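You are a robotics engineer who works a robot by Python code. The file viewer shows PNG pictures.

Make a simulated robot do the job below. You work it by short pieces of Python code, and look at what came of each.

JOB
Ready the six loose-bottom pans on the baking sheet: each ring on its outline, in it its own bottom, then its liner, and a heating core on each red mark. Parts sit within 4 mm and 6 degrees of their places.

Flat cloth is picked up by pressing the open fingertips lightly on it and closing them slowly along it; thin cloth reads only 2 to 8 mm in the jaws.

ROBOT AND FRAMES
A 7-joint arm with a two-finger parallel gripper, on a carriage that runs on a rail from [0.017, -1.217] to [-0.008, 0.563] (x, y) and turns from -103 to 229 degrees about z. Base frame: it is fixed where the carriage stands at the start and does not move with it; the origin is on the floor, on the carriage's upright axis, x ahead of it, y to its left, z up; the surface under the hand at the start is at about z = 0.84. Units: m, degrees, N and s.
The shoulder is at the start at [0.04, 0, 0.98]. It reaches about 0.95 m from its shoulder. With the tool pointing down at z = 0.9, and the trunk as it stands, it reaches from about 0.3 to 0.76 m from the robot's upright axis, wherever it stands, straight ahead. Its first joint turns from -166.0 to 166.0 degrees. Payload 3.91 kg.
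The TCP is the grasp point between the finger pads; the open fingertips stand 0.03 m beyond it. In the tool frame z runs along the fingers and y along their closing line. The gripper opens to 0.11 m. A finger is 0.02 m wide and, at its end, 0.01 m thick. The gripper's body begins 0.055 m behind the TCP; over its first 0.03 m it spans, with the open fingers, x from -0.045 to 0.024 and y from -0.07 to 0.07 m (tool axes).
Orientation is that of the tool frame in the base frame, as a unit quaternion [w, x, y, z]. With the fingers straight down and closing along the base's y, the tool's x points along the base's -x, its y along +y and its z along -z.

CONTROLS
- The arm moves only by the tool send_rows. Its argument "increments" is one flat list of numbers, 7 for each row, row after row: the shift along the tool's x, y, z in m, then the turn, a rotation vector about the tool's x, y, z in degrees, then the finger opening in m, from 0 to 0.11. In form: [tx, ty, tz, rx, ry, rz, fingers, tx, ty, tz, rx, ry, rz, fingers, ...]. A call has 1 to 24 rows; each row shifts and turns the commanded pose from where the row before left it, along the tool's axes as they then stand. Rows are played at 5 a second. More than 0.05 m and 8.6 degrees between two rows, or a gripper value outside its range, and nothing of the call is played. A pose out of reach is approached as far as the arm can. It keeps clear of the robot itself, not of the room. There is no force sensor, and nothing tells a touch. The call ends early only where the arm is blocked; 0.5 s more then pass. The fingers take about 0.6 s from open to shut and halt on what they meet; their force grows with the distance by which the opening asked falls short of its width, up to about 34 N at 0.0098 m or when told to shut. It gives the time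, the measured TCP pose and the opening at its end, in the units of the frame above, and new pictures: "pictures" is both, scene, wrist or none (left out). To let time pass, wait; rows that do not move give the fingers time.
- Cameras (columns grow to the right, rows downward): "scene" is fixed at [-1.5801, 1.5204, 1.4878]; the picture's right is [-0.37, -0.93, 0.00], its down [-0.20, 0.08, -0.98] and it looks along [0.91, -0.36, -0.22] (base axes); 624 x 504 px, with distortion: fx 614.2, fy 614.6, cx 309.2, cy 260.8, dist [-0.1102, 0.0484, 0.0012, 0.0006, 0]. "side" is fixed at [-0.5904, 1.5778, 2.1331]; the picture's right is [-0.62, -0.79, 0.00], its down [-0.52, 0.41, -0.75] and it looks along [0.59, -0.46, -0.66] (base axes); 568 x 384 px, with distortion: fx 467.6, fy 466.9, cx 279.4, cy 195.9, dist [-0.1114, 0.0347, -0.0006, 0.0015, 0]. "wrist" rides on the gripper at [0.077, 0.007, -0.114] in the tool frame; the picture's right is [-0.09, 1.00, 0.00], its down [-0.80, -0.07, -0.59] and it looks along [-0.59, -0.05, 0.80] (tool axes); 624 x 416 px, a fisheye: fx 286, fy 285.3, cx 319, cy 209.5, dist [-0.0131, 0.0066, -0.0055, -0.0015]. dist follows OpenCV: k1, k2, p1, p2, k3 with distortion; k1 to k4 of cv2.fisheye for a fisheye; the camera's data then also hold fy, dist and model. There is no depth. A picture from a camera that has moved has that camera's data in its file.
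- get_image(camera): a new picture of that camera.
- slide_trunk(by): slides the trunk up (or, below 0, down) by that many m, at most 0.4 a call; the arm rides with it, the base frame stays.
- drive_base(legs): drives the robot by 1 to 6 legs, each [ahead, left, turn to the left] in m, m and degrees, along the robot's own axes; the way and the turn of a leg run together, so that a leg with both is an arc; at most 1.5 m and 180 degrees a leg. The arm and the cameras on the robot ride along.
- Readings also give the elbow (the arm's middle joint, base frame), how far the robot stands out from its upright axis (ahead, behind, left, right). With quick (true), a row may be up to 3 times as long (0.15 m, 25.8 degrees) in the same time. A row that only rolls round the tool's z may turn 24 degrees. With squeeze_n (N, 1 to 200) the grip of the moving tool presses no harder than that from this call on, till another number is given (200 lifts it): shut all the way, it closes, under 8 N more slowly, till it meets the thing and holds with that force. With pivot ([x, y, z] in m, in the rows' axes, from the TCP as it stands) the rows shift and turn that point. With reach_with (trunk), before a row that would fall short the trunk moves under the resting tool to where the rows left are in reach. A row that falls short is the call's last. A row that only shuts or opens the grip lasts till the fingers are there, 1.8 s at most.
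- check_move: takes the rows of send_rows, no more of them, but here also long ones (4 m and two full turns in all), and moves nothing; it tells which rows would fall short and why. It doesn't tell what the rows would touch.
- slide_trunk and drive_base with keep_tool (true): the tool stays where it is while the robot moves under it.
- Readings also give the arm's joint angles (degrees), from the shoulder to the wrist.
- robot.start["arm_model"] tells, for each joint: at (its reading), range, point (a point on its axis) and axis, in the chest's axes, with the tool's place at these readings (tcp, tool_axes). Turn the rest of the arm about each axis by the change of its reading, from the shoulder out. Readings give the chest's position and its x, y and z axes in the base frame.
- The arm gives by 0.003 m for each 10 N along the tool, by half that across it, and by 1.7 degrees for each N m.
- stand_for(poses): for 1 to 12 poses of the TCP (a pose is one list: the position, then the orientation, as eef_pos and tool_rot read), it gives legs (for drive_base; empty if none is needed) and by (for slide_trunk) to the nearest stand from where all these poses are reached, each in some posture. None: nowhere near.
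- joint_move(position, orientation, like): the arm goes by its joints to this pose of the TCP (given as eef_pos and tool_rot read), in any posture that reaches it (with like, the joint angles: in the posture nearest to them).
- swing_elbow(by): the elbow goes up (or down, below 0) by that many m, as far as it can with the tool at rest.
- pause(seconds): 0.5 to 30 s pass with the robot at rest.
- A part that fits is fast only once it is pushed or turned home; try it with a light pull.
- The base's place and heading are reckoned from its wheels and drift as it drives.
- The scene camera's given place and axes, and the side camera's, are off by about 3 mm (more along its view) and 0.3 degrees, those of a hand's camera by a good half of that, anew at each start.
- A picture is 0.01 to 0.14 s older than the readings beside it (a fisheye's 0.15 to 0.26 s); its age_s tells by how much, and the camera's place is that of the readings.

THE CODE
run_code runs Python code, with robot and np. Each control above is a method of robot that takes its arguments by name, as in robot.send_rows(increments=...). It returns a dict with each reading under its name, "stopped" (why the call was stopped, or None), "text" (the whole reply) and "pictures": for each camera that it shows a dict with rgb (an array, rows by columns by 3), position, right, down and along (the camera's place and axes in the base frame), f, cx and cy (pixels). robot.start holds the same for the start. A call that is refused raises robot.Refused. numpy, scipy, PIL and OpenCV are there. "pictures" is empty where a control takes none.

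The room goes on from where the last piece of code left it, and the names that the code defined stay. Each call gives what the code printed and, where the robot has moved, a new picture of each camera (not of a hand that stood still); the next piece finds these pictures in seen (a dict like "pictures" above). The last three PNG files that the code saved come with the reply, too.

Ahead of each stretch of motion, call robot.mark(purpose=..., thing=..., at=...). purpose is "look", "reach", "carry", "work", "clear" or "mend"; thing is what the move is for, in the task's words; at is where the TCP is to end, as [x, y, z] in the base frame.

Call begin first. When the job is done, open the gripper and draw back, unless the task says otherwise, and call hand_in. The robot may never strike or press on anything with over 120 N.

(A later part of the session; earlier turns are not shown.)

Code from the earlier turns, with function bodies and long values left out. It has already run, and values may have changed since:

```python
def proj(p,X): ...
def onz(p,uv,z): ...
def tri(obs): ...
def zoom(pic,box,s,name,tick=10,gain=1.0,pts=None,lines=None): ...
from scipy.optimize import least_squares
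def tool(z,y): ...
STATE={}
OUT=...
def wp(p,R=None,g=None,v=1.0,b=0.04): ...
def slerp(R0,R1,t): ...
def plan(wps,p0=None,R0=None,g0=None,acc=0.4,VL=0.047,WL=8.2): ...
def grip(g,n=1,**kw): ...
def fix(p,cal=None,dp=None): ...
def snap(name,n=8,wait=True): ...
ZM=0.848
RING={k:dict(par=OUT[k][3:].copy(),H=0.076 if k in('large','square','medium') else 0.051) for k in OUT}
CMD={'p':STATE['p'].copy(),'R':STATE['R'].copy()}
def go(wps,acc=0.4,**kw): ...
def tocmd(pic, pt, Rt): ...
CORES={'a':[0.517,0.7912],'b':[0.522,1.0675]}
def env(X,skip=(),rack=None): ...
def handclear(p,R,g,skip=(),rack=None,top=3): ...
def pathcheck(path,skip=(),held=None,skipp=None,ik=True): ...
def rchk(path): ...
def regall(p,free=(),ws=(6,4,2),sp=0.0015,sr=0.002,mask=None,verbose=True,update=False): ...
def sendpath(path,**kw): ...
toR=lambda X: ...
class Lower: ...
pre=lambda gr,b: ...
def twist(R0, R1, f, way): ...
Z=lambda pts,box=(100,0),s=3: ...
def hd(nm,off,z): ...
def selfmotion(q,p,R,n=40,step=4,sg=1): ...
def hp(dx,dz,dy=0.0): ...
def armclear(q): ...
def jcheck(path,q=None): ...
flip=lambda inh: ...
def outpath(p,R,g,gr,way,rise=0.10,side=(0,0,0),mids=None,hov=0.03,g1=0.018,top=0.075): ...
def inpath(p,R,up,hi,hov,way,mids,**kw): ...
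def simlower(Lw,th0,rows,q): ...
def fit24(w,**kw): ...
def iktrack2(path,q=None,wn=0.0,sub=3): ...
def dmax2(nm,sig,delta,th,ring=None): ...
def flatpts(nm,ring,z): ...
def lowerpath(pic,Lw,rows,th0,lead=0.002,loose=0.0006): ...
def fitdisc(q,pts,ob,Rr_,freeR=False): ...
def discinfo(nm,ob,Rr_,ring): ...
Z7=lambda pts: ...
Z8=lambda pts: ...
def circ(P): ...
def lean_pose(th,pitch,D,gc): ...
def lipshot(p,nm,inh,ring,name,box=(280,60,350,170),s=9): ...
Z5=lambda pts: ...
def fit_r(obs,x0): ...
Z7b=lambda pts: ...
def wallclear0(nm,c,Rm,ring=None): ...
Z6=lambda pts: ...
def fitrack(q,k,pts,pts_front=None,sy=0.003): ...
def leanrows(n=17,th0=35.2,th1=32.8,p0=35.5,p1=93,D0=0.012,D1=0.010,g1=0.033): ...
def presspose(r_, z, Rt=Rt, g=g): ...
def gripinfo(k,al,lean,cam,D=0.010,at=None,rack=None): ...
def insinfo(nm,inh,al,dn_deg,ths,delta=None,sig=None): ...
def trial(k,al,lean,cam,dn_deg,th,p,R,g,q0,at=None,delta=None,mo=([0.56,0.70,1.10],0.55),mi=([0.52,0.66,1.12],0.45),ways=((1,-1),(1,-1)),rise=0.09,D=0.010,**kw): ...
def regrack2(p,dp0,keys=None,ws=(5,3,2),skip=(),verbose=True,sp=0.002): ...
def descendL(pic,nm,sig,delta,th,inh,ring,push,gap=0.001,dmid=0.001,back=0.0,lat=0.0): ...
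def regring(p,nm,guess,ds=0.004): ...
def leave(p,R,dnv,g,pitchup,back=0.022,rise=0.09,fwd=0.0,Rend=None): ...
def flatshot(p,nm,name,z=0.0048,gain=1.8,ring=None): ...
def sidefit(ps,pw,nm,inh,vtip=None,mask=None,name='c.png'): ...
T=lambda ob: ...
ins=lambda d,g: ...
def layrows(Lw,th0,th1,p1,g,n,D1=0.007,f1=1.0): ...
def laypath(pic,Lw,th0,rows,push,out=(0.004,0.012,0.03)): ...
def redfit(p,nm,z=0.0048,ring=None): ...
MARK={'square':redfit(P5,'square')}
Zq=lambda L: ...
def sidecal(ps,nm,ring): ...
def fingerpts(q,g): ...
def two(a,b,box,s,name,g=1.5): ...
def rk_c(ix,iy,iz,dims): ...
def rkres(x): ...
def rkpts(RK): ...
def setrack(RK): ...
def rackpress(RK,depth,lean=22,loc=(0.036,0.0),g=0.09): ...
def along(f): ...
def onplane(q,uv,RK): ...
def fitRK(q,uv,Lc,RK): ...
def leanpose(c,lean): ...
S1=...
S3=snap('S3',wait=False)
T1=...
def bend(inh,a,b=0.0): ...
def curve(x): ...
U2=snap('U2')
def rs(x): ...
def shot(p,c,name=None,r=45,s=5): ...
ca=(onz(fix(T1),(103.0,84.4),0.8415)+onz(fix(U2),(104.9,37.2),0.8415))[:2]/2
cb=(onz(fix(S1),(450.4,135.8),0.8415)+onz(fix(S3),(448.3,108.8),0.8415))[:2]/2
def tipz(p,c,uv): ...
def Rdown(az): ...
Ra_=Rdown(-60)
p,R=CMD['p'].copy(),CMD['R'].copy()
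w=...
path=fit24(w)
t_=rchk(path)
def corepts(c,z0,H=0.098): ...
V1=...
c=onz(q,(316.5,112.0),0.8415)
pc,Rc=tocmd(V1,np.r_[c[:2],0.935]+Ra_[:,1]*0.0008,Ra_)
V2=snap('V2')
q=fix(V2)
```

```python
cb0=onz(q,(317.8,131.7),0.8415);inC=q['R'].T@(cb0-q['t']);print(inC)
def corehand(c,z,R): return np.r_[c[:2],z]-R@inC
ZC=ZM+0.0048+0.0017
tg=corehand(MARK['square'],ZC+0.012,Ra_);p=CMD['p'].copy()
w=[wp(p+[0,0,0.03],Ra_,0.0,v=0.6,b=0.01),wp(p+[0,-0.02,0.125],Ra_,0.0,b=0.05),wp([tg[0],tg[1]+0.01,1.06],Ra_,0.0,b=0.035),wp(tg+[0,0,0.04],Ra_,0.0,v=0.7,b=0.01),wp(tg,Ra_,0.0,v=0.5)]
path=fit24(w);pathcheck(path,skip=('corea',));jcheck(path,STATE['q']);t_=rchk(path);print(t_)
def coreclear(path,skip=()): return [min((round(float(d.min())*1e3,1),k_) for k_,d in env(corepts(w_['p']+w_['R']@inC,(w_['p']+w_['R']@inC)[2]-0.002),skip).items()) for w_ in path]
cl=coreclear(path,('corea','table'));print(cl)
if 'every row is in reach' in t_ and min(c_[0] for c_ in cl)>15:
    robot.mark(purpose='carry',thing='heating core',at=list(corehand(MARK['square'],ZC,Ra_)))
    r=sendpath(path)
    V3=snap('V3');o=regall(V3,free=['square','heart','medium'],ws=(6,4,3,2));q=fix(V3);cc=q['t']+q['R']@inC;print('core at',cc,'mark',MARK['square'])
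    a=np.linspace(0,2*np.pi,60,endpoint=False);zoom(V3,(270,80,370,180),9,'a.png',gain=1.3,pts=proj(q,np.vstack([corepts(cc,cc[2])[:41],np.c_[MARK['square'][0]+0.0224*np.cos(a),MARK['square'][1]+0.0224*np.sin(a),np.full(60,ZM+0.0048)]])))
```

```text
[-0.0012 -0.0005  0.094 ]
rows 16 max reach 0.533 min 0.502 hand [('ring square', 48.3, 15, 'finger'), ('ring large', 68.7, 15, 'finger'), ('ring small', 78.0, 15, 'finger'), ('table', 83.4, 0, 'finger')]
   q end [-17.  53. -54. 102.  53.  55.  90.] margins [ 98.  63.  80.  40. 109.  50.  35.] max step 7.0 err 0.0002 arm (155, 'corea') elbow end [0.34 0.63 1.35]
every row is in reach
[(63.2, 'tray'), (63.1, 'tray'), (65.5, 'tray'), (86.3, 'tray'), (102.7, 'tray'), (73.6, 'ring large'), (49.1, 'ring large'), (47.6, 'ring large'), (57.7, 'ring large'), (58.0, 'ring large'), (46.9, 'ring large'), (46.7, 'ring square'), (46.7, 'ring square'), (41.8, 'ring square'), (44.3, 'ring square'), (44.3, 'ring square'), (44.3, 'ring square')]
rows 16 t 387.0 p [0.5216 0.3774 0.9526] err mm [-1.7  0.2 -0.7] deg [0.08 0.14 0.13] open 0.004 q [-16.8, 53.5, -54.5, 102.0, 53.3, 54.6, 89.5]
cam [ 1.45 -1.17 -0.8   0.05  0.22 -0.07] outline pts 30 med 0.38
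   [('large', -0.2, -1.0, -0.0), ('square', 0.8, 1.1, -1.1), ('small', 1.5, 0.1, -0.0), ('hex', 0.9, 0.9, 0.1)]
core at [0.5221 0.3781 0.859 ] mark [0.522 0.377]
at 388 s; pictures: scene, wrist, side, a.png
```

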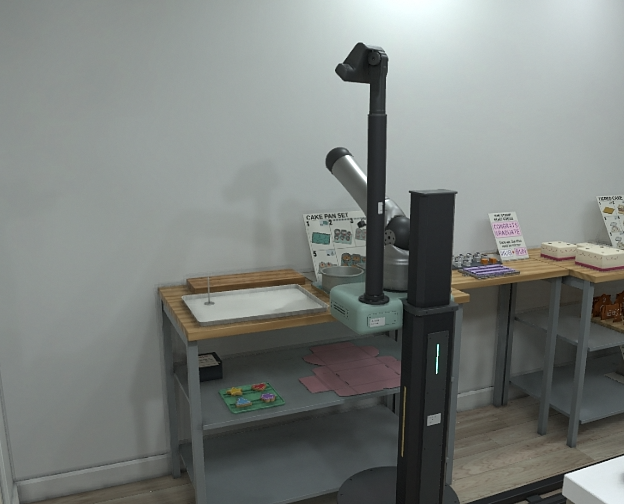

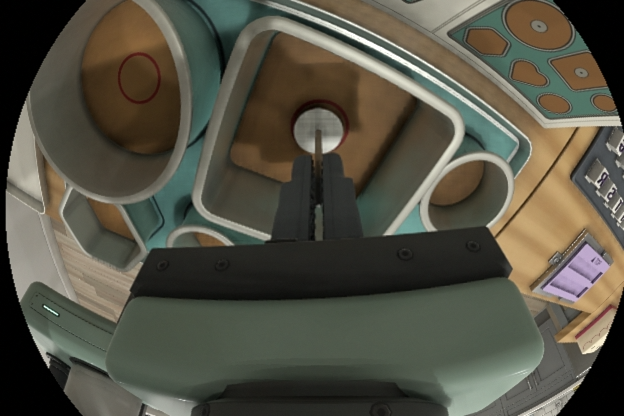

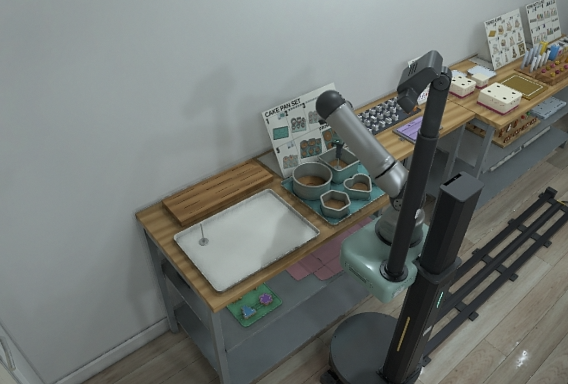

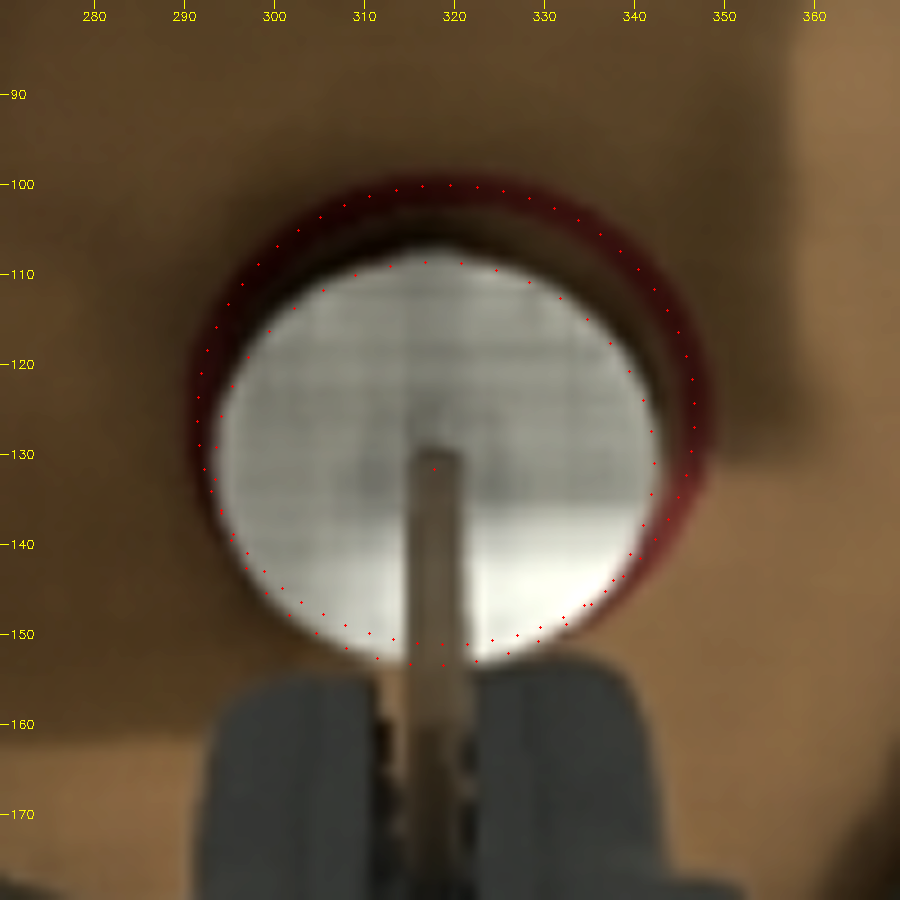

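```python
d=np.r_[MARK['square']-cc[:2],ZC-cc[2]];print(d)
r=go([wp(CMD['p']+d+[0,0,-0.0003],CMD['R'],0.0,v=0.12)])
V4=snap('V4');o=regall(V4,free=['square'],ws=(6,4,3,2));q=fix(V4);cc=q['t']+q['R']@inC;print('core at',cc,'mark',MARK['square'],ZC)
zoom(V4,(270,80,370,180),9,'a.png',gain=1.3,pts=proj(q,np.vstack([corepts(cc,cc[2])[:41],np.c_[MARK['square'][0]+0.0224*np.cos(a),MARK['square'][1]+0.0224*np.sin(a),np.full(60,ZM+0.0048)]])))
```

```text
[-0.     -0.0011 -0.0117]
rows 3 t 388.4 p [0.5213 0.376  0.9423] err mm [-1.6 -0.1  1.1] deg [-0.02 -0.04 -0.12] open 0.004 q [-16.0, 54.3, -53.4, 102.0, 54.2, 53.6, 88.8]
cam [ 0.73  0.83 -0.74  0.02  0.21 -0.14] outline pts 27 med 0.37
   [('large', -0.1, -1.0, -0.0), ('square', 0.9, 1.1, -1.2), ('small', 1.6, 0.2, -0.0), ('hex', 1.0, 1.0, 0.1)]
core at [0.5217 0.3765 0.8478] mark [0.522 0.377] 0.8473379857091488
at 389 s; pictures: scene, wrist, side, a.png
```

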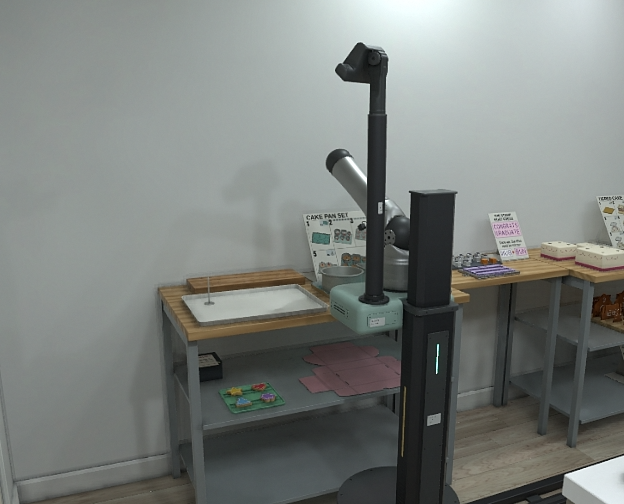

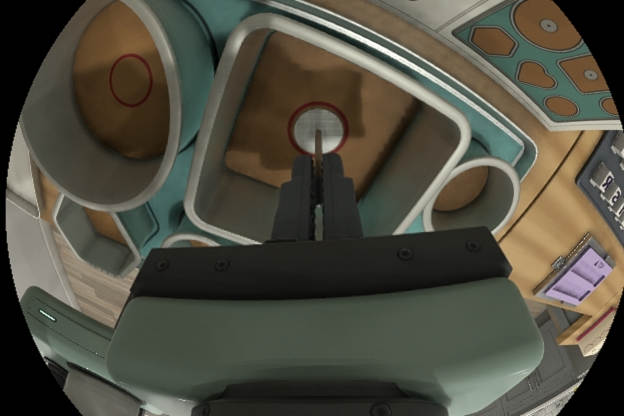

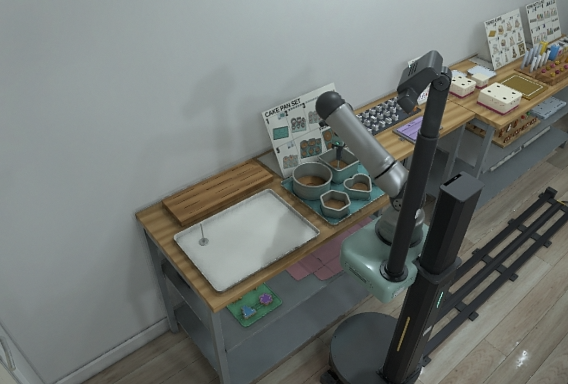

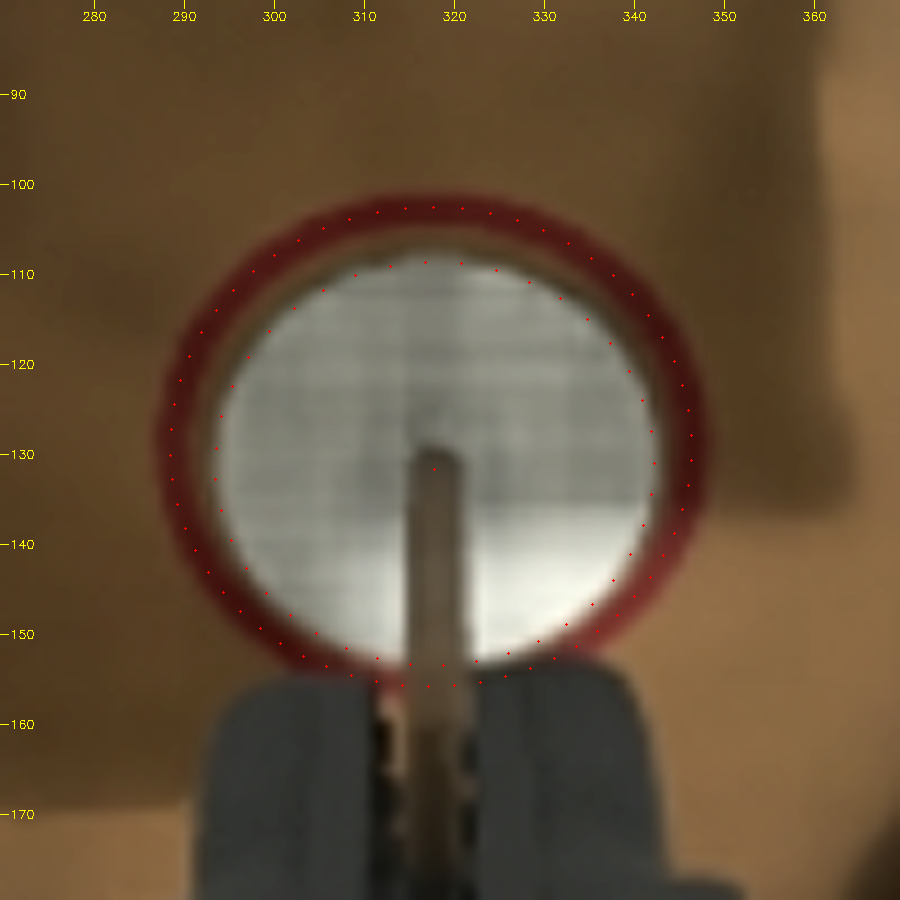

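```python
CORES['a']=tuple(MARK['square']);Rb_=Rdown(-5);p,R=CMD['p'].copy(),CMD['R'].copy()
w=[wp(p+[0,0,0.05],R,0.025,v=0.7,b=0.008),wp(p+[0,0.03,0.09],R,0.025,b=0.03),wp([cb[0]-0.002,cb[1]-0.03,1.025],Rb_,0.025,b=0.035),wp([*cb,0.988],Rb_,0.025,v=0.6)]
path=fit24(w,g0=0.025);pathcheck(path);jcheck(path,STATE['q']);t_=rchk(path);print(t_)
if 'every row is in reach' in t_:
    robot.mark(purpose='clear',thing='heating core',at=list(p+[0,0,0.05]));grip(0.025)
    V5=snap('V5',wait=False);zoom(V5,(270,80,370,180),6,'b.png',gain=1.3)
    robot.mark(purpose='reach',thing='heating core',at=[*cb,0.935])
    r=sendpath(path)
    V6=snap('V6');V6['dp']=np.array([0,0,-0.002,0,0,0]);zoom(V6,(260,60,380,220),6,'a.png',gain=1.0,pts=proj(fix(V6),corepts(cb,0.8415)))
```

```text
rows 19 max reach 0.701 min 0.499 hand [('corea', 8.5, 0, 'finger'), ('coreb', 14.5, 18, 'finger'), ('ring square', 39.8, 0, 'finger'), ('ring large', 58.6, 0, 'finger')]
   q end [-63.  67. -45.  51.  43.  75. 123.] margins [ 98.  51.  86.  40. 111.  40.  49.] max step 9.0 err 0.0001 arm (160, 'corea') elbow end [0.22 0.87 1.26]
every row is in reach
grip 0.025 -> 0.0254 t 389.9 p [0.5217 0.3756 0.9409] None
rows 19 t 394.2 p [0.5207 1.0639 0.9882] err mm [ 1.8 -1.1  0.2] deg [ 0.09  0.24 -0.27] open 0.0254 q [-62.0, 67.3, -44.1, 50.4, 42.0, 74.8, 123.9]
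at 395 s; pictures: scene, wrist, side, b.png, a.png
```

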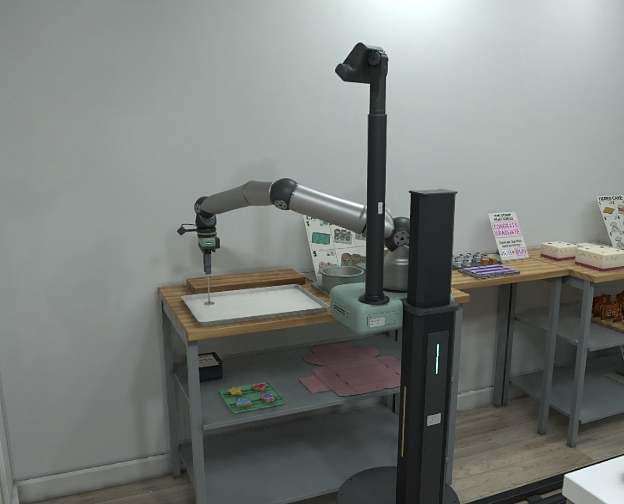

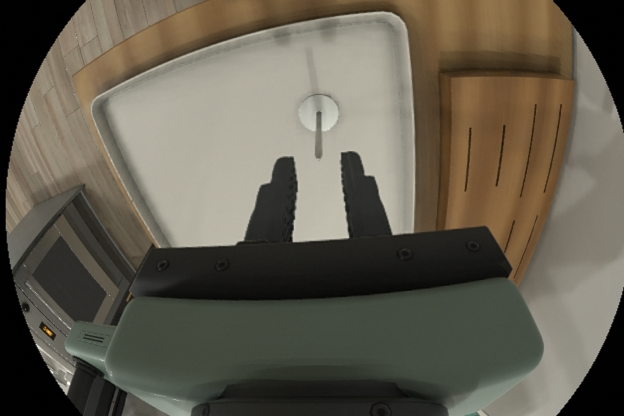

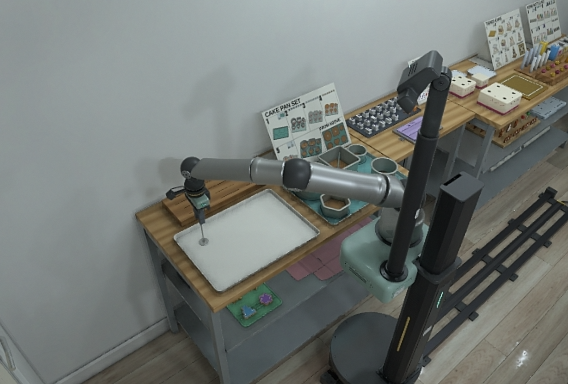

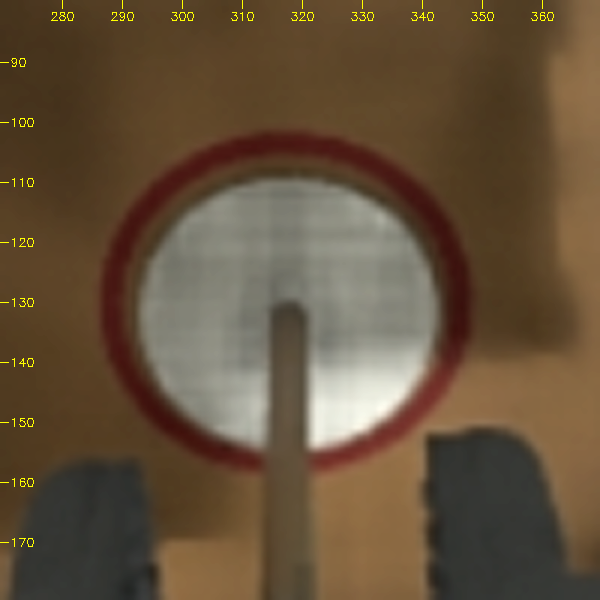

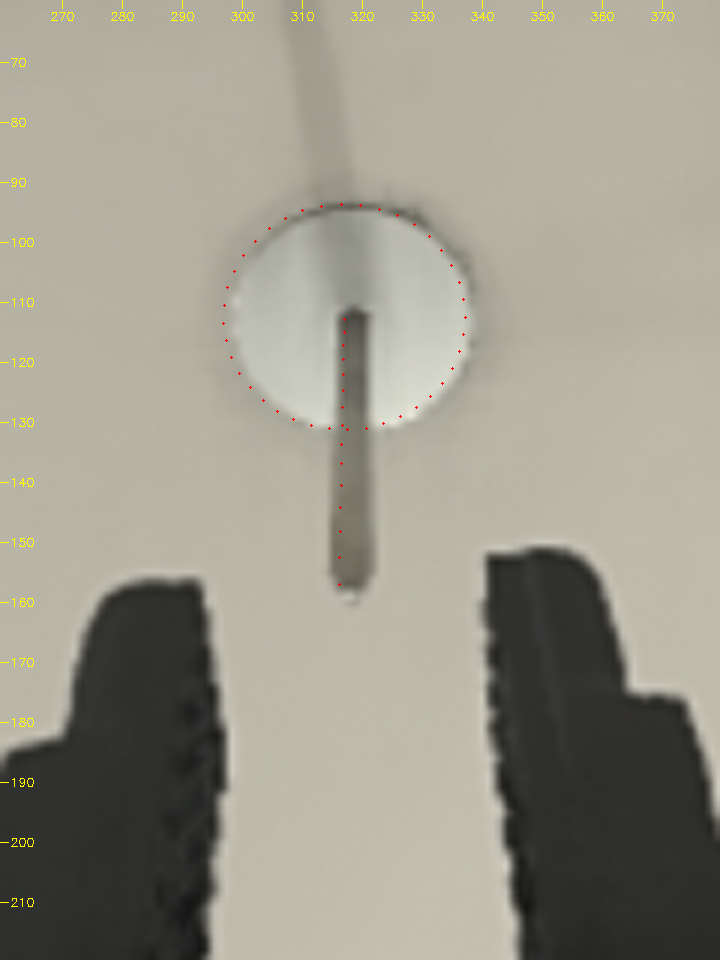

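```python
import inspect
print(ZC, MARK, CORES, CMD, STATE.keys() if hasattr(STATE,'keys') else STATE)
q=fix(V6); c=onz(q,(318.4,113.2),0.8415); print(c)
```

```text
0.8473379857091488 {'square': array([0.522, 0.377]), 'large': array([0.5084, 0.5419])} {'a': (np.float64(0.5220356023666607), np.float64(0.3770016228275054)), 'b': (np.float64(0.5188585429069807), np.float64(1.064983649710476))} {'p': array([0.5193, 1.0647, 0.988 ]), 'R': array([[ 0.0883,  0.9961, -0.001 ],
       [ 0.9961, -0.0883,  0.0004],
       [ 0.0003, -0.0011, -1.    ]])} dict_keys(['p', 'R', 'open', 'q', 'r', 'chest', 'cax', 'g', 'cp', 'cR'])
[0.5201 1.0642 0.8415]
at 395 s; pictures: none, as the robot has not moved
```

```python
q=fix(V6); c=onz(q,(318.4,113.2),0.8415)
zoom(V6,(240,50,400,230),5,'v6.png',pts=proj(q,corepts(c,0.8415)))
print(q['t'],V6.get('dp'),Rb_)
```

```text
[0.5209 1.0656 0.9867] [ 0.     0.    -0.002  0.     0.     0.   ] [[ 0.0872  0.9962  0.    ]
 [ 0.9962 -0.0872  0.    ]
 [ 0.      0.     -1.    ]]
at 395 s; pictures: v6.png
```

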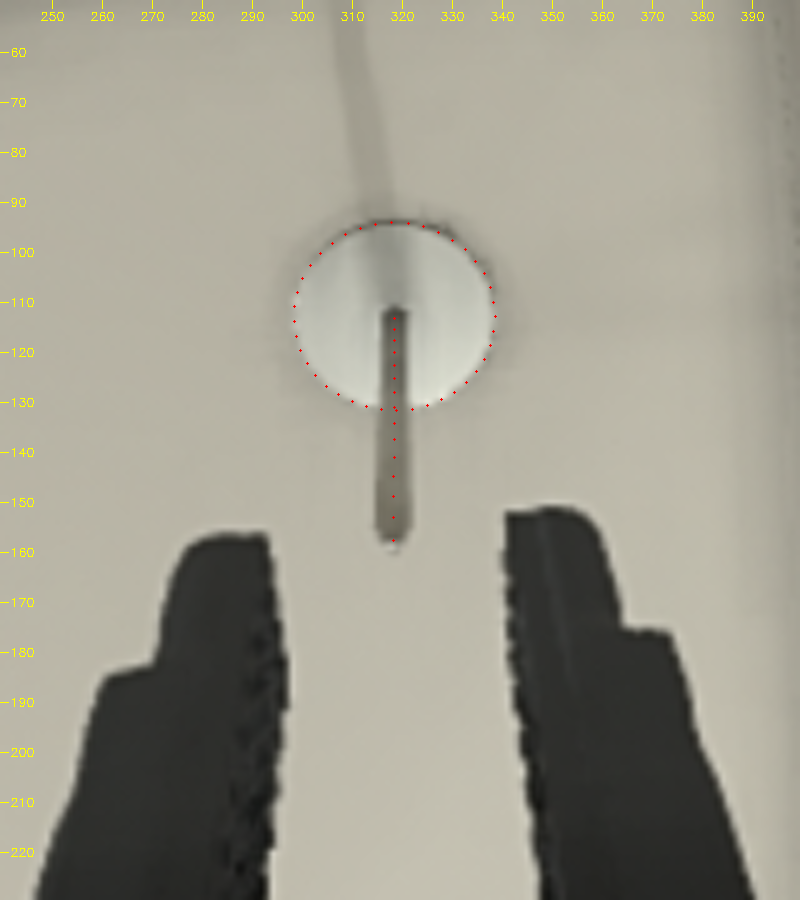

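```python
q=fix(V6); c=onz(q,(318.4,113.2),0.8415)
pc,Rc=tocmd(V6,np.r_[c[:2],0.935]+Rb_[:,1]*0.0008,Rb_)
robot.mark(purpose='reach',thing='heating core',at=[float(v) for v in pc])
r=go([wp(pc+[0,0,0.03],Rc,0.025,v=0.6,b=0.01),wp(pc,Rc,0.02,v=0.6)])
grip(0.0,squeeze_n=20)
V7=snap('V7'); V7['dp']=np.array([0,0,-0.002,0,0,0.])
q=fix(V7); c7=onz(q,(317.8,131.7),0.8415); print(c,c7,q['R'].T@(c7-q['t']))
zoom(V7,(240,70,400,250),5,'v7.png',pts=proj(q,corepts(c7,0.8415)))
```

```text
rows 3 t 395.7 p [0.5188 1.0637 0.9362] err mm [-0.6  0.4 -0.2] deg [ 0.1  -0.02  0.05] open 0.0202 q [-62.9, 70.7, -44.2, 53.0, 44.4, 69.9, 121.9]
grip 0.0 -> 0.0044 t 396.4 p [0.5188 1.0638 0.936 ] None
[0.5201 1.0642 0.8415] [0.5203 1.0626 0.8415] [-0.0005 -0.0004  0.0921]
at 397 s; pictures: scene, wrist, side, v7.png
```

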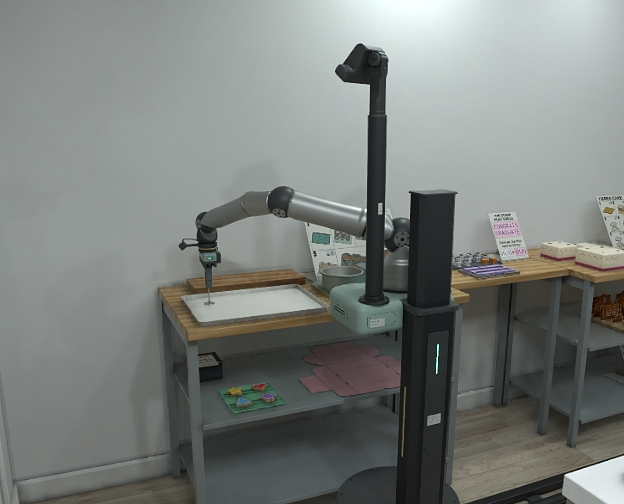

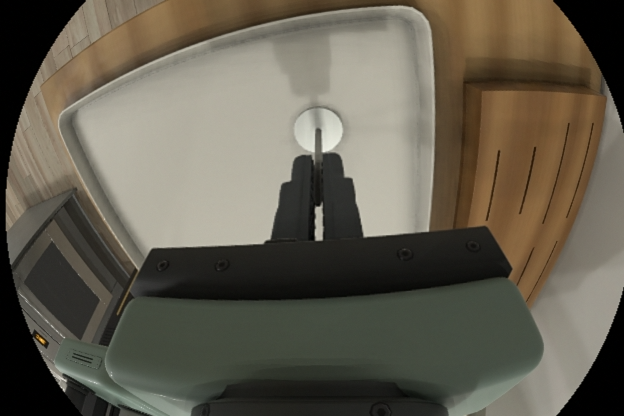

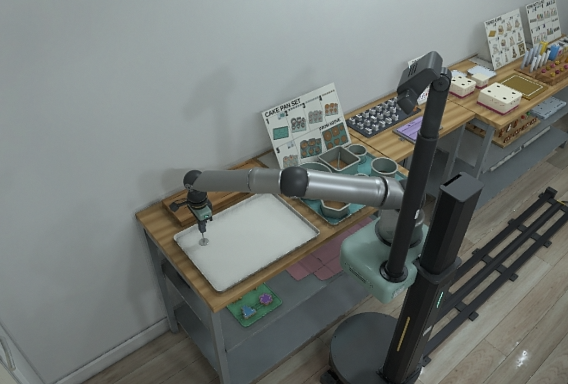

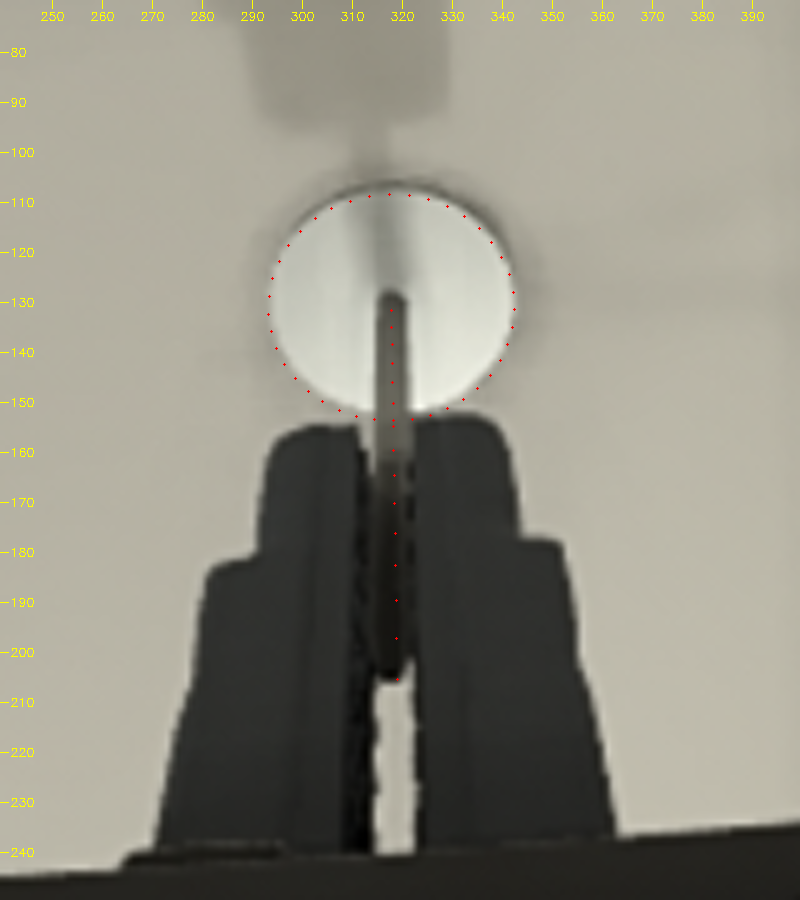

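```python
q=fix(V7); c7=onz(q,(318.2,130.6),0.8415); inC_a=inC.copy(); inC=q['R'].T@(c7-q['t']); print(inC,inC_a)
zoom(V7,(270,90,370,190),8,'v7.png',pts=proj(q,corepts(c7,0.8415)))
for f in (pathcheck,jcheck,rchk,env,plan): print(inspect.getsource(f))
ph=corehand(MARK['large'],ZC+0.012,Rb_); print(ph)
print({k:(RING[k]['H'],OUT[k]) for k in OUT})
```

```text
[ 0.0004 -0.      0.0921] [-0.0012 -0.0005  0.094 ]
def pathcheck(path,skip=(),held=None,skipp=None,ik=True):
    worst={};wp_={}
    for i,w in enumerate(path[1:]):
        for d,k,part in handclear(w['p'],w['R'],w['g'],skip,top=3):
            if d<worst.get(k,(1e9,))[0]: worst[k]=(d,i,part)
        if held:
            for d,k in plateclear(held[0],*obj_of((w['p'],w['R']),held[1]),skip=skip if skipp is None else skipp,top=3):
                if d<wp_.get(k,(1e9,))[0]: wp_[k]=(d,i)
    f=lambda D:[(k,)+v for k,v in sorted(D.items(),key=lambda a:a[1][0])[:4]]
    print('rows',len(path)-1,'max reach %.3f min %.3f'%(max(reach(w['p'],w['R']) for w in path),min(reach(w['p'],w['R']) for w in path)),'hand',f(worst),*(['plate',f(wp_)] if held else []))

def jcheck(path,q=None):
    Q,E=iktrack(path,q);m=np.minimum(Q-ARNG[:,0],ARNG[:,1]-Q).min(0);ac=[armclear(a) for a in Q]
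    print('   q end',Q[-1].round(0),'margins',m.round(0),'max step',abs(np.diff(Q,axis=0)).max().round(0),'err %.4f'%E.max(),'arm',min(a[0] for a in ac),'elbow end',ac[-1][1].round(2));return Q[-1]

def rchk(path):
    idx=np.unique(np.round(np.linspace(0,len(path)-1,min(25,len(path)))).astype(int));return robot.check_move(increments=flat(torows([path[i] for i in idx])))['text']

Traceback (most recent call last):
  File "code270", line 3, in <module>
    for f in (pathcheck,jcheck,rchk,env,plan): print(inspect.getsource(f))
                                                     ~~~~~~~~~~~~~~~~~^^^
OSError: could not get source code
at 397 s; pictures: v7.png
```

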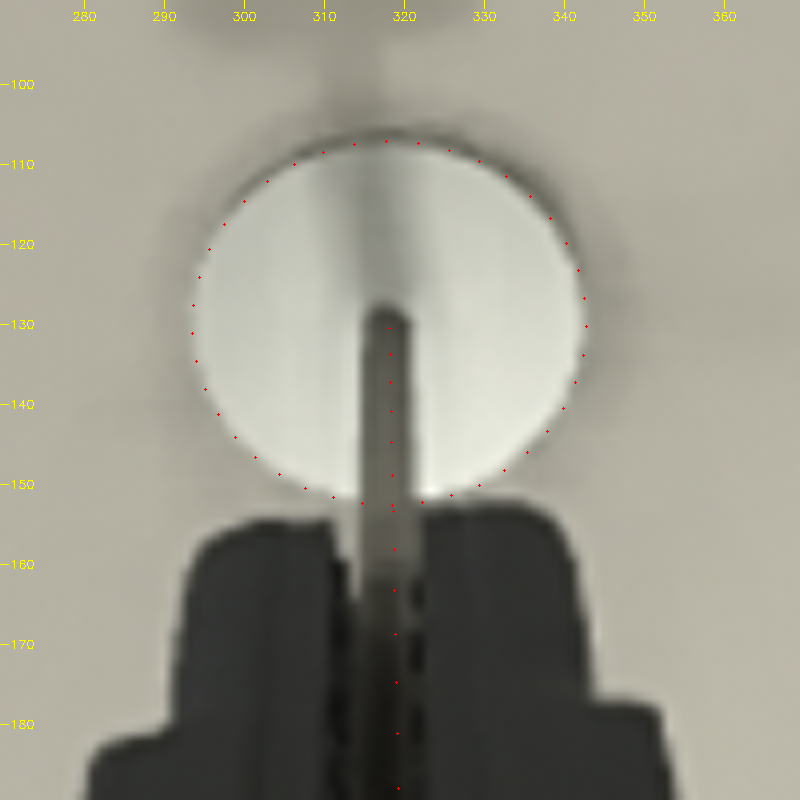

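```python
ph=corehand(MARK['large'],ZC+0.012,Rb_); print(ph)
print({k:(RING[k]['H'],OUT[k]) for k in OUT})
p0=CMD['p'].copy()
W=[wp(np.r_[p0[:2]+[0,-0.004],1.0],Rb_,0.0,v=0.8,b=0.03),wp([0.516,0.93,1.05],Rb_,0.0,v=1.0,b=0.08),wp([ph[0],ph[1]+0.012,1.05],Rb_,0.0,v=1.0,b=0.04),wp(np.r_[ph[:2],0.995],Rb_,0.0,v=0.7,b=0.02),wp(ph,Rb_,0.0,v=0.5)]
path=plan(W,p0=CMD['p'],R0=CMD['R'],acc=0.4)
pathcheck(path,skip=('coreb',)); jcheck(path); print(rchk(path)[:400]); print(coreclear(path,('coreb','table')))
for w_ in path: print(w_['p'])
print(list(env(np.zeros((1,3)),()).keys()))
```

```text
[0.5084 0.5416 0.9514]
{'large': (0.07475444022794415, array([0.5087, 0.5417, 0.    , 0.0802])), 'square': (0.07475444022794415, array([0.5212, 0.3758, 0.0164, 0.0679, 0.0178])), 'small': (0.04977609265833945, array([ 0.5349,  0.2464, -0.    ,  0.0427])), 'hex': (0.04977609265833945, array([0.3518, 0.5538, 0.0183, 0.0542, 0.0188])), 'heart': (0.04977609265833945, array([0.3772, 0.4075, 0.0172, 0.037 , 0.0245, 0.0572, 0.0173])), 'medium': (0.07475444022794415, array([ 0.3639,  0.263 , -0.0007,  0.0556]))}
rows 17 max reach 0.698 min 0.477 hand [('ring large', 61.9, 16, 'finger'), ('ring square', 82.3, 16, 'finger'), ('table', 82.4, 16, 'finger'), ('tray', 92.3, 0, 'finger')]
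   q end [-32.  43. -46. 112.  45.  44.  56.] margins [ 99.  48.  92.  35. 119.  41.  50.] max step 9.0 err 0.0002 arm (156, 'coreb') elbow end [0.28 0.69 1.4 ]
every row is in reach
[(59.8, 'tray'), (60.8, 'tray'), (72.2, 'tray'), (94.8, 'tray'), (106.5, 'tray'), (116.0, 'tray'), (121.6, 'tray'), (123.5, 'tray'), (118.7, 'tray'), (98.1, 'tray'), (71.7, 'ring large'), (40.8, 'ring large'), (38.3, 'ring large'), (46.6, 'ring large'), (52.6, 'ring large'), (56.7, 'ring large'), (57.1, 'ring large'), (57.1, 'ring large')]
[0.5192 1.0634 0.9363]
[0.5192 1.0624 0.9525]
[0.5192 1.0578 0.9861]
[0.5184 1.0253 1.0132]
[0.5173 0.9818 1.0297]
[0.5162 0.9368 1.0417]
[0.5152 0.8907 1.0483]
[0.5143 0.8442 1.05  ]
[0.5133 0.7976 1.05  ]
[0.5124 0.751  1.05  ]
[0.5115 0.7044 1.05  ]
[0.5105 0.6578 1.05  ]
[0.5096 0.6112 1.05  ]
[0.5087 0.5668 1.0455]
[0.5084 0.5466 1.0178]
[0.5084 0.5421 0.9885]
[0.5084 0.5416 0.9644]
[0.5084 0.5416 0.9514]
['table', 'wall', 'rack', 'card', 'sheet', 'tray', 'side stuff', 'corea', 'coreb', 'ring large', 'ring square', 'ring small', 'ring hex', 'ring heart', 'ring medium', 'chest']
at 397 s; pictures: scene, wrist, side
```

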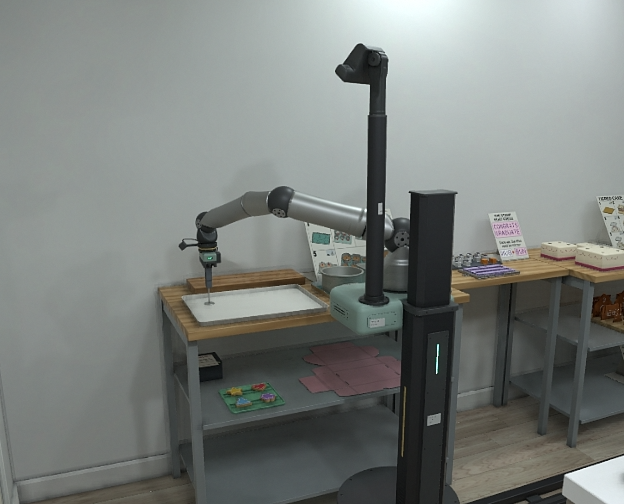

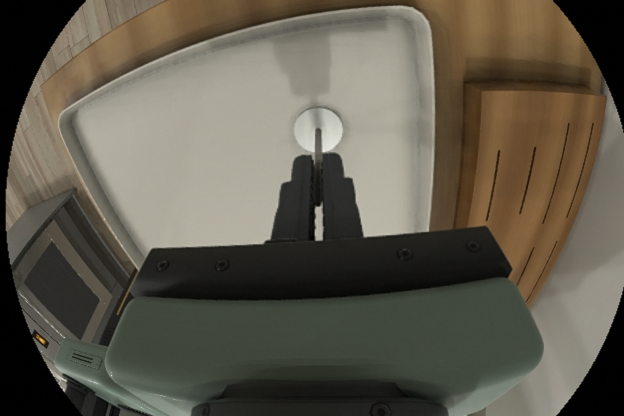

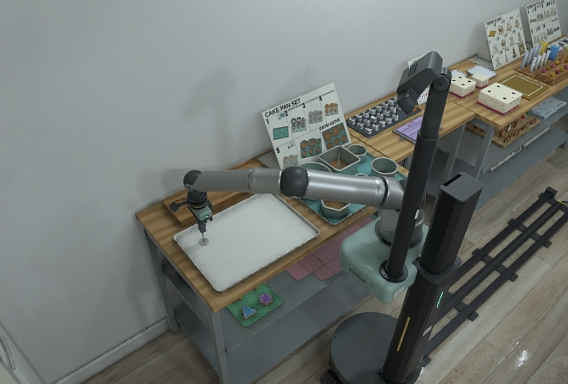

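```python
robot.mark(purpose='carry',thing='heating core',at=[float(v) for v in corehand(MARK['large'],ZC,Rb_)])
r=go(W)
V8=snap('V8'); o=regall(V8,free=['large'],ws=(6,4,3,2))
q=fix(V8); cc=q['t']+q['R']@inC; print(cc,cc[:2]-MARK['large'],cc[2]-ZC)
zoom(V8,(250,60,390,220),6,'v8.png',pts=np.vstack([proj(q,corepts(cc,cc[2])),proj(q,np.r_[MARK['large'],ZC-0.002][None])]))
```

```text
rows 17 t 400.8 p [0.5081 0.5427 0.9503] err mm [-0.3  1.1 -1.1] deg [ 0.07 -0.25  0.22] open 0.0044 q [-32.1, 43.6, -45.5, 112.2, 45.5, 43.7, 54.8]
cam [ 1.6  -0.33 -0.43  0.01  0.38  0.  ] outline pts 24 med 0.35
   [('large', 0.0, 0.2, 0.0), ('hex', 0.7, 1.3, 0.1)]
[0.5102 0.5433 0.8578] [0.0018 0.0013] 0.010483801033116746
at 401 s; pictures: scene, wrist, side, v8.png
```

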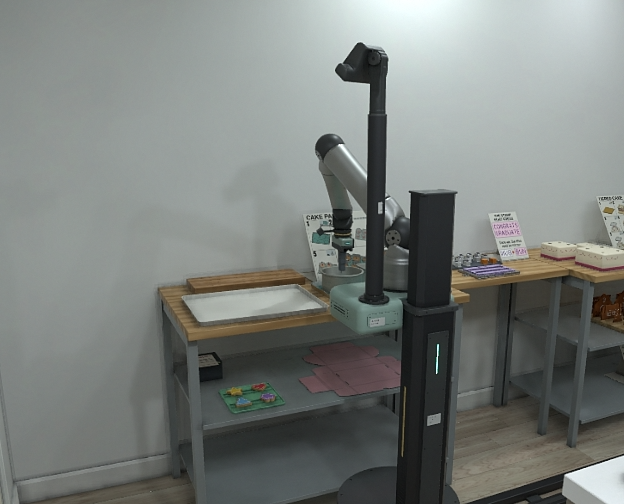

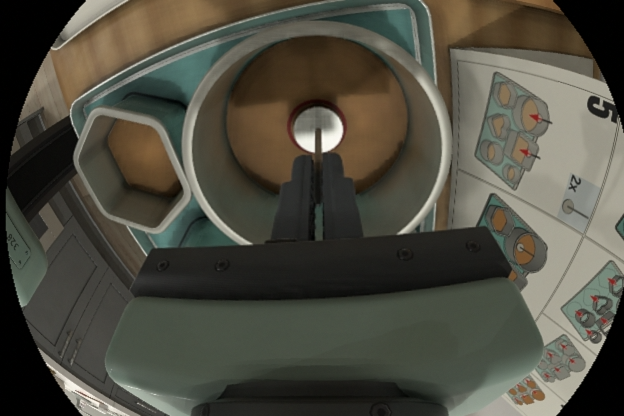

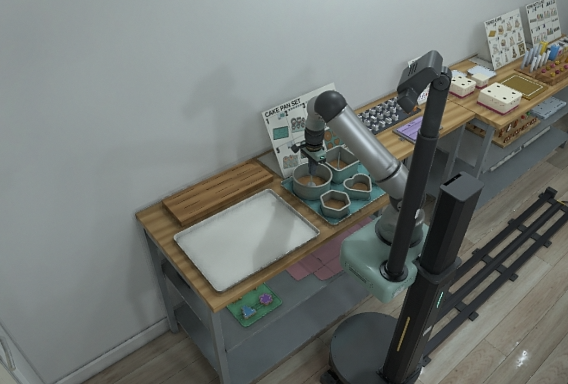

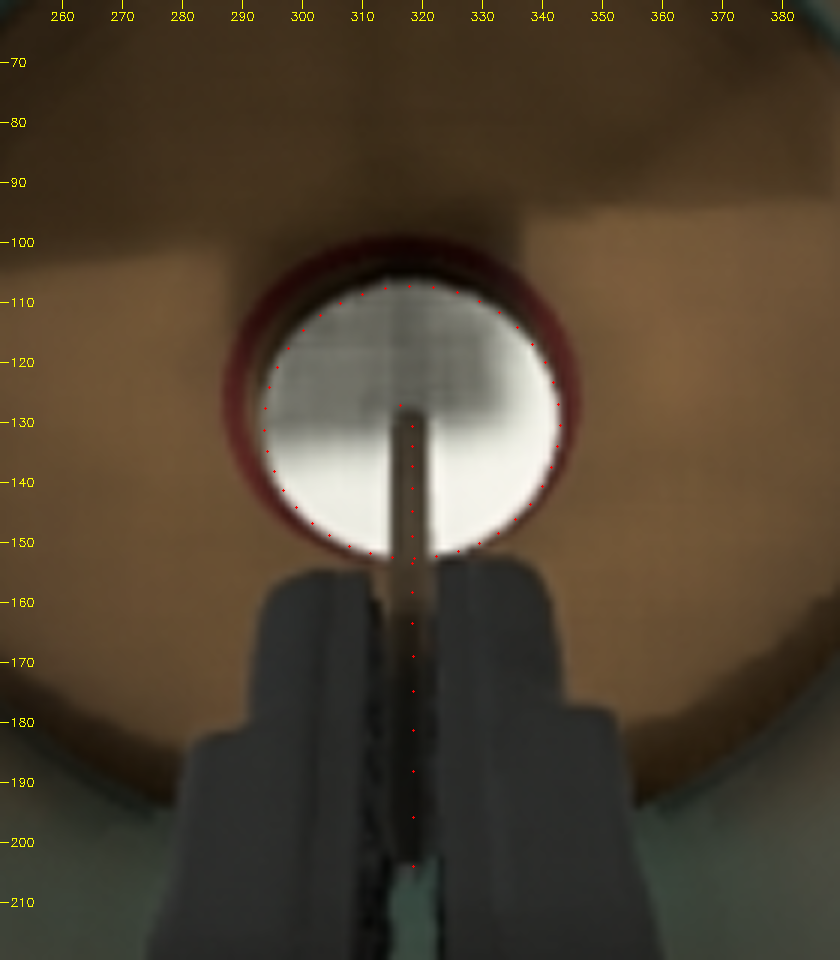

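```python
a=np.linspace(0,2*np.pi,60,endpoint=False)
im=V8['rgb'].astype(float); 
red=(im[...,0]-im[...,1])/(im.sum(2)+10)
q=fix(V8)
from scipy.ndimage import map_coordinates
pts=[]
for an in a:
    rr=np.linspace(0.019,0.029,51); P=np.c_[MARK['large'][0]+rr*np.cos(an),MARK['large'][1]+rr*np.sin(an),np.full(51,ZC-0.0015)]
    uv=proj(q,P); v=map_coordinates(red,[uv[:,1],uv[:,0]],order=1)
    if uv[:,1].max()>146: continue
    i=v.argmax(); base=v[-5:].mean(); h=(v[i]+base)/2
    j=i+np.argmax(v[i:]<h); 
    pts.append(P[j,:2])
pts=np.array(pts)
s=least_squares(lambda x:np.hypot(*(pts-x[:2]).T)-x[2],np.r_[MARK['large'],0.024],loss='soft_l1',f_scale=0.0003);print(s.x,len(pts),np.std(s.fun))
```

```text
[0.5087 0.5418 0.0239] 42 0.00012182947719518025
at 401 s; pictures: none, as the robot has not moved
```

```python
mk=s.x[:2]
d=np.r_[mk-cc[:2],ZC-cc[2]-0.0003]; print(d)
r=go([wp(CMD['p']+d,CMD['R'],0.0,v=0.12)])
V9=snap('V9'); o=regall(V9,free=['large'],ws=(6,4,3,2))
q=fix(V9); cc=q['t']+q['R']@inC; print(cc,cc[:2]-MARK['large'],cc[2]-ZC)
zoom(V9,(250,60,390,220),6,'v9.png',pts=np.vstack([proj(q,corepts(cc,cc[2])),proj(q,np.r_[MARK['large'],ZC-0.002][None])]))
```

```text
[-0.0016 -0.0015 -0.0108]
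rows 3 t 402.1 p [0.5073 0.54   0.94  ] err mm [ 0.5 -0.4 -0.3] deg [ 0.05 -0.18  0.16] open 0.0044 q [-31.0, 44.5, -44.3, 112.3, 46.5, 42.6, 53.8]
cam [2.75 0.14 0.56 0.03 0.28 0.02] outline pts 23 med 0.35
   [('large', 0.1, 0.3, 0.0), ('hex', 0.7, 1.4, 0.1)]
[0.5096 0.541  0.8479] [ 0.0011 -0.0009] 0.0005429173310916857
at 403 s; pictures: scene, wrist, side, v9.png
```

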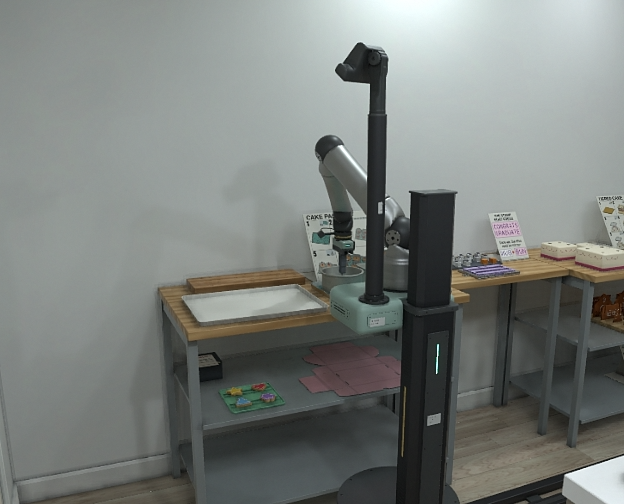

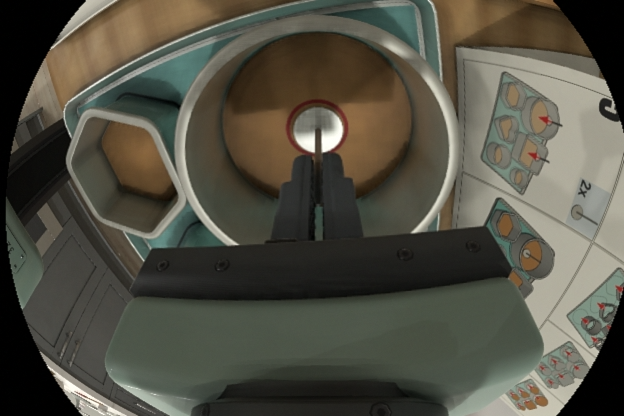

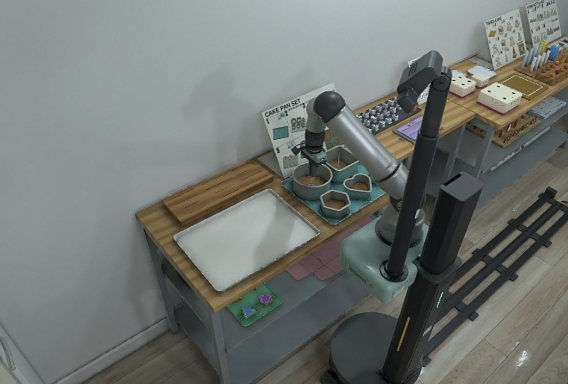

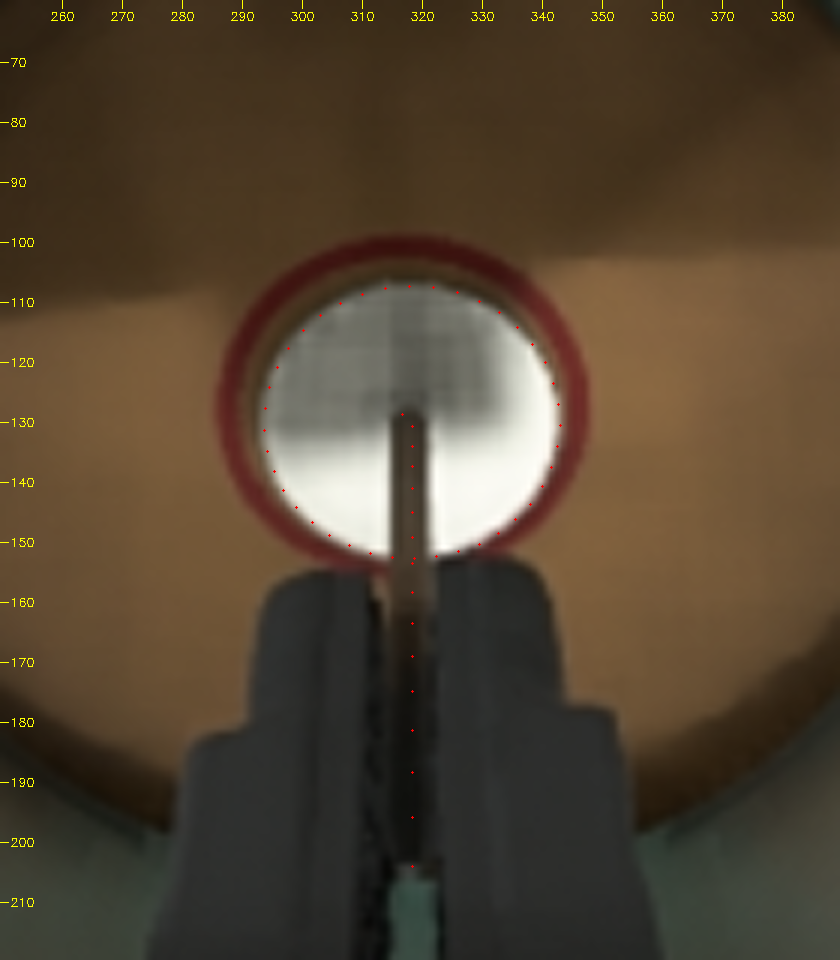

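```python
CORES['b']=(float(cc[0]),float(cc[1]))
p0=CMD['p'].copy()
W=[wp(np.r_[p0[:2],1.02],CMD['R'],0.025,v=0.6,b=0.03),wp([0.48,0.48,1.08],Rb_,0.06,v=0.9,b=0.06),wp([0.43,0.33,1.12],Rb_,0.08,v=0.9)]
g0=STATE['g']; STATE['g']=0.025
path=plan(W,p0=CMD['p'],R0=CMD['R'],acc=0.4); STATE['g']=g0
pathcheck(path,skip=('coreb',)); jcheck(path); print(rchk(path)[:300])
for w_ in path: print(w_['p'],round(w_['g'],3),handclear(w_['p'],w_['R'],w_['g'],(),top=2))
```

```text
rows 10 max reach 0.498 min 0.475 hand [('ring large', 51.0, 0, 'finger'), ('ring square', 80.4, 0, 'finger'), ('ring hex', 81.1, 0, 'finger'), ('corea', 123.7, 5, 'finger')]
   q end [-17.  28. -62. 108.  28.  61.  40.] margins [128.  75.  85.  35. 119.  54. 113.] max step 5.0 err 0.0002 arm (160, 'coreb') elbow end [0.22 0.59 1.47]
every row is in reach
[0.5069 0.5403 0.9403] 0.025 [(7.0, 'coreb', 'finger'), (50.2, 'ring large', 'finger')]
[0.5069 0.5403 0.9566] 0.025 [(7.0, 'coreb', 'finger'), (51.0, 'ring large', 'finger')]
[0.5069 0.5403 0.9845] 0.025 [(10.3, 'coreb', 'finger'), (62.3, 'ring large', 'finger')]
[0.5052 0.5364 1.0144] 0.027 [(38.0, 'coreb', 'finger'), (81.1, 'ring large', 'finger')]
[0.4957 0.5152 1.0449] 0.04 [(69.8, 'coreb', 'finger'), (99.7, 'ring large', 'finger')]
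[0.4828 0.4843 1.0702] 0.054 [(104.0, 'coreb', 'finger'), (122.6, 'ring large', 'finger')]
[0.4696 0.4482 1.0873] 0.064 [(123.7, 'corea', 'finger'), (138.0, 'coreb', 'finger')]
[0.4566 0.4098 1.0987] 0.069 [(124.4, 'corea', 'finger'), (153.0, 'ring square', 'finger')]
[0.4437 0.3712 1.109 ] 0.075 [(134.8, 'corea', 'finger'), (163.1, 'ring square', 'finger')]
[0.434  0.342  1.1168] 0.078 [(146.9, 'corea', 'finger'), (169.8, 'ring square', 'finger')]
[0.43 0.33 1.12] 0.08 [(153.4, 'corea', 'finger'), (172.4, 'ring square', 'finger')]
at 403 s; pictures: scene, wrist, side
```

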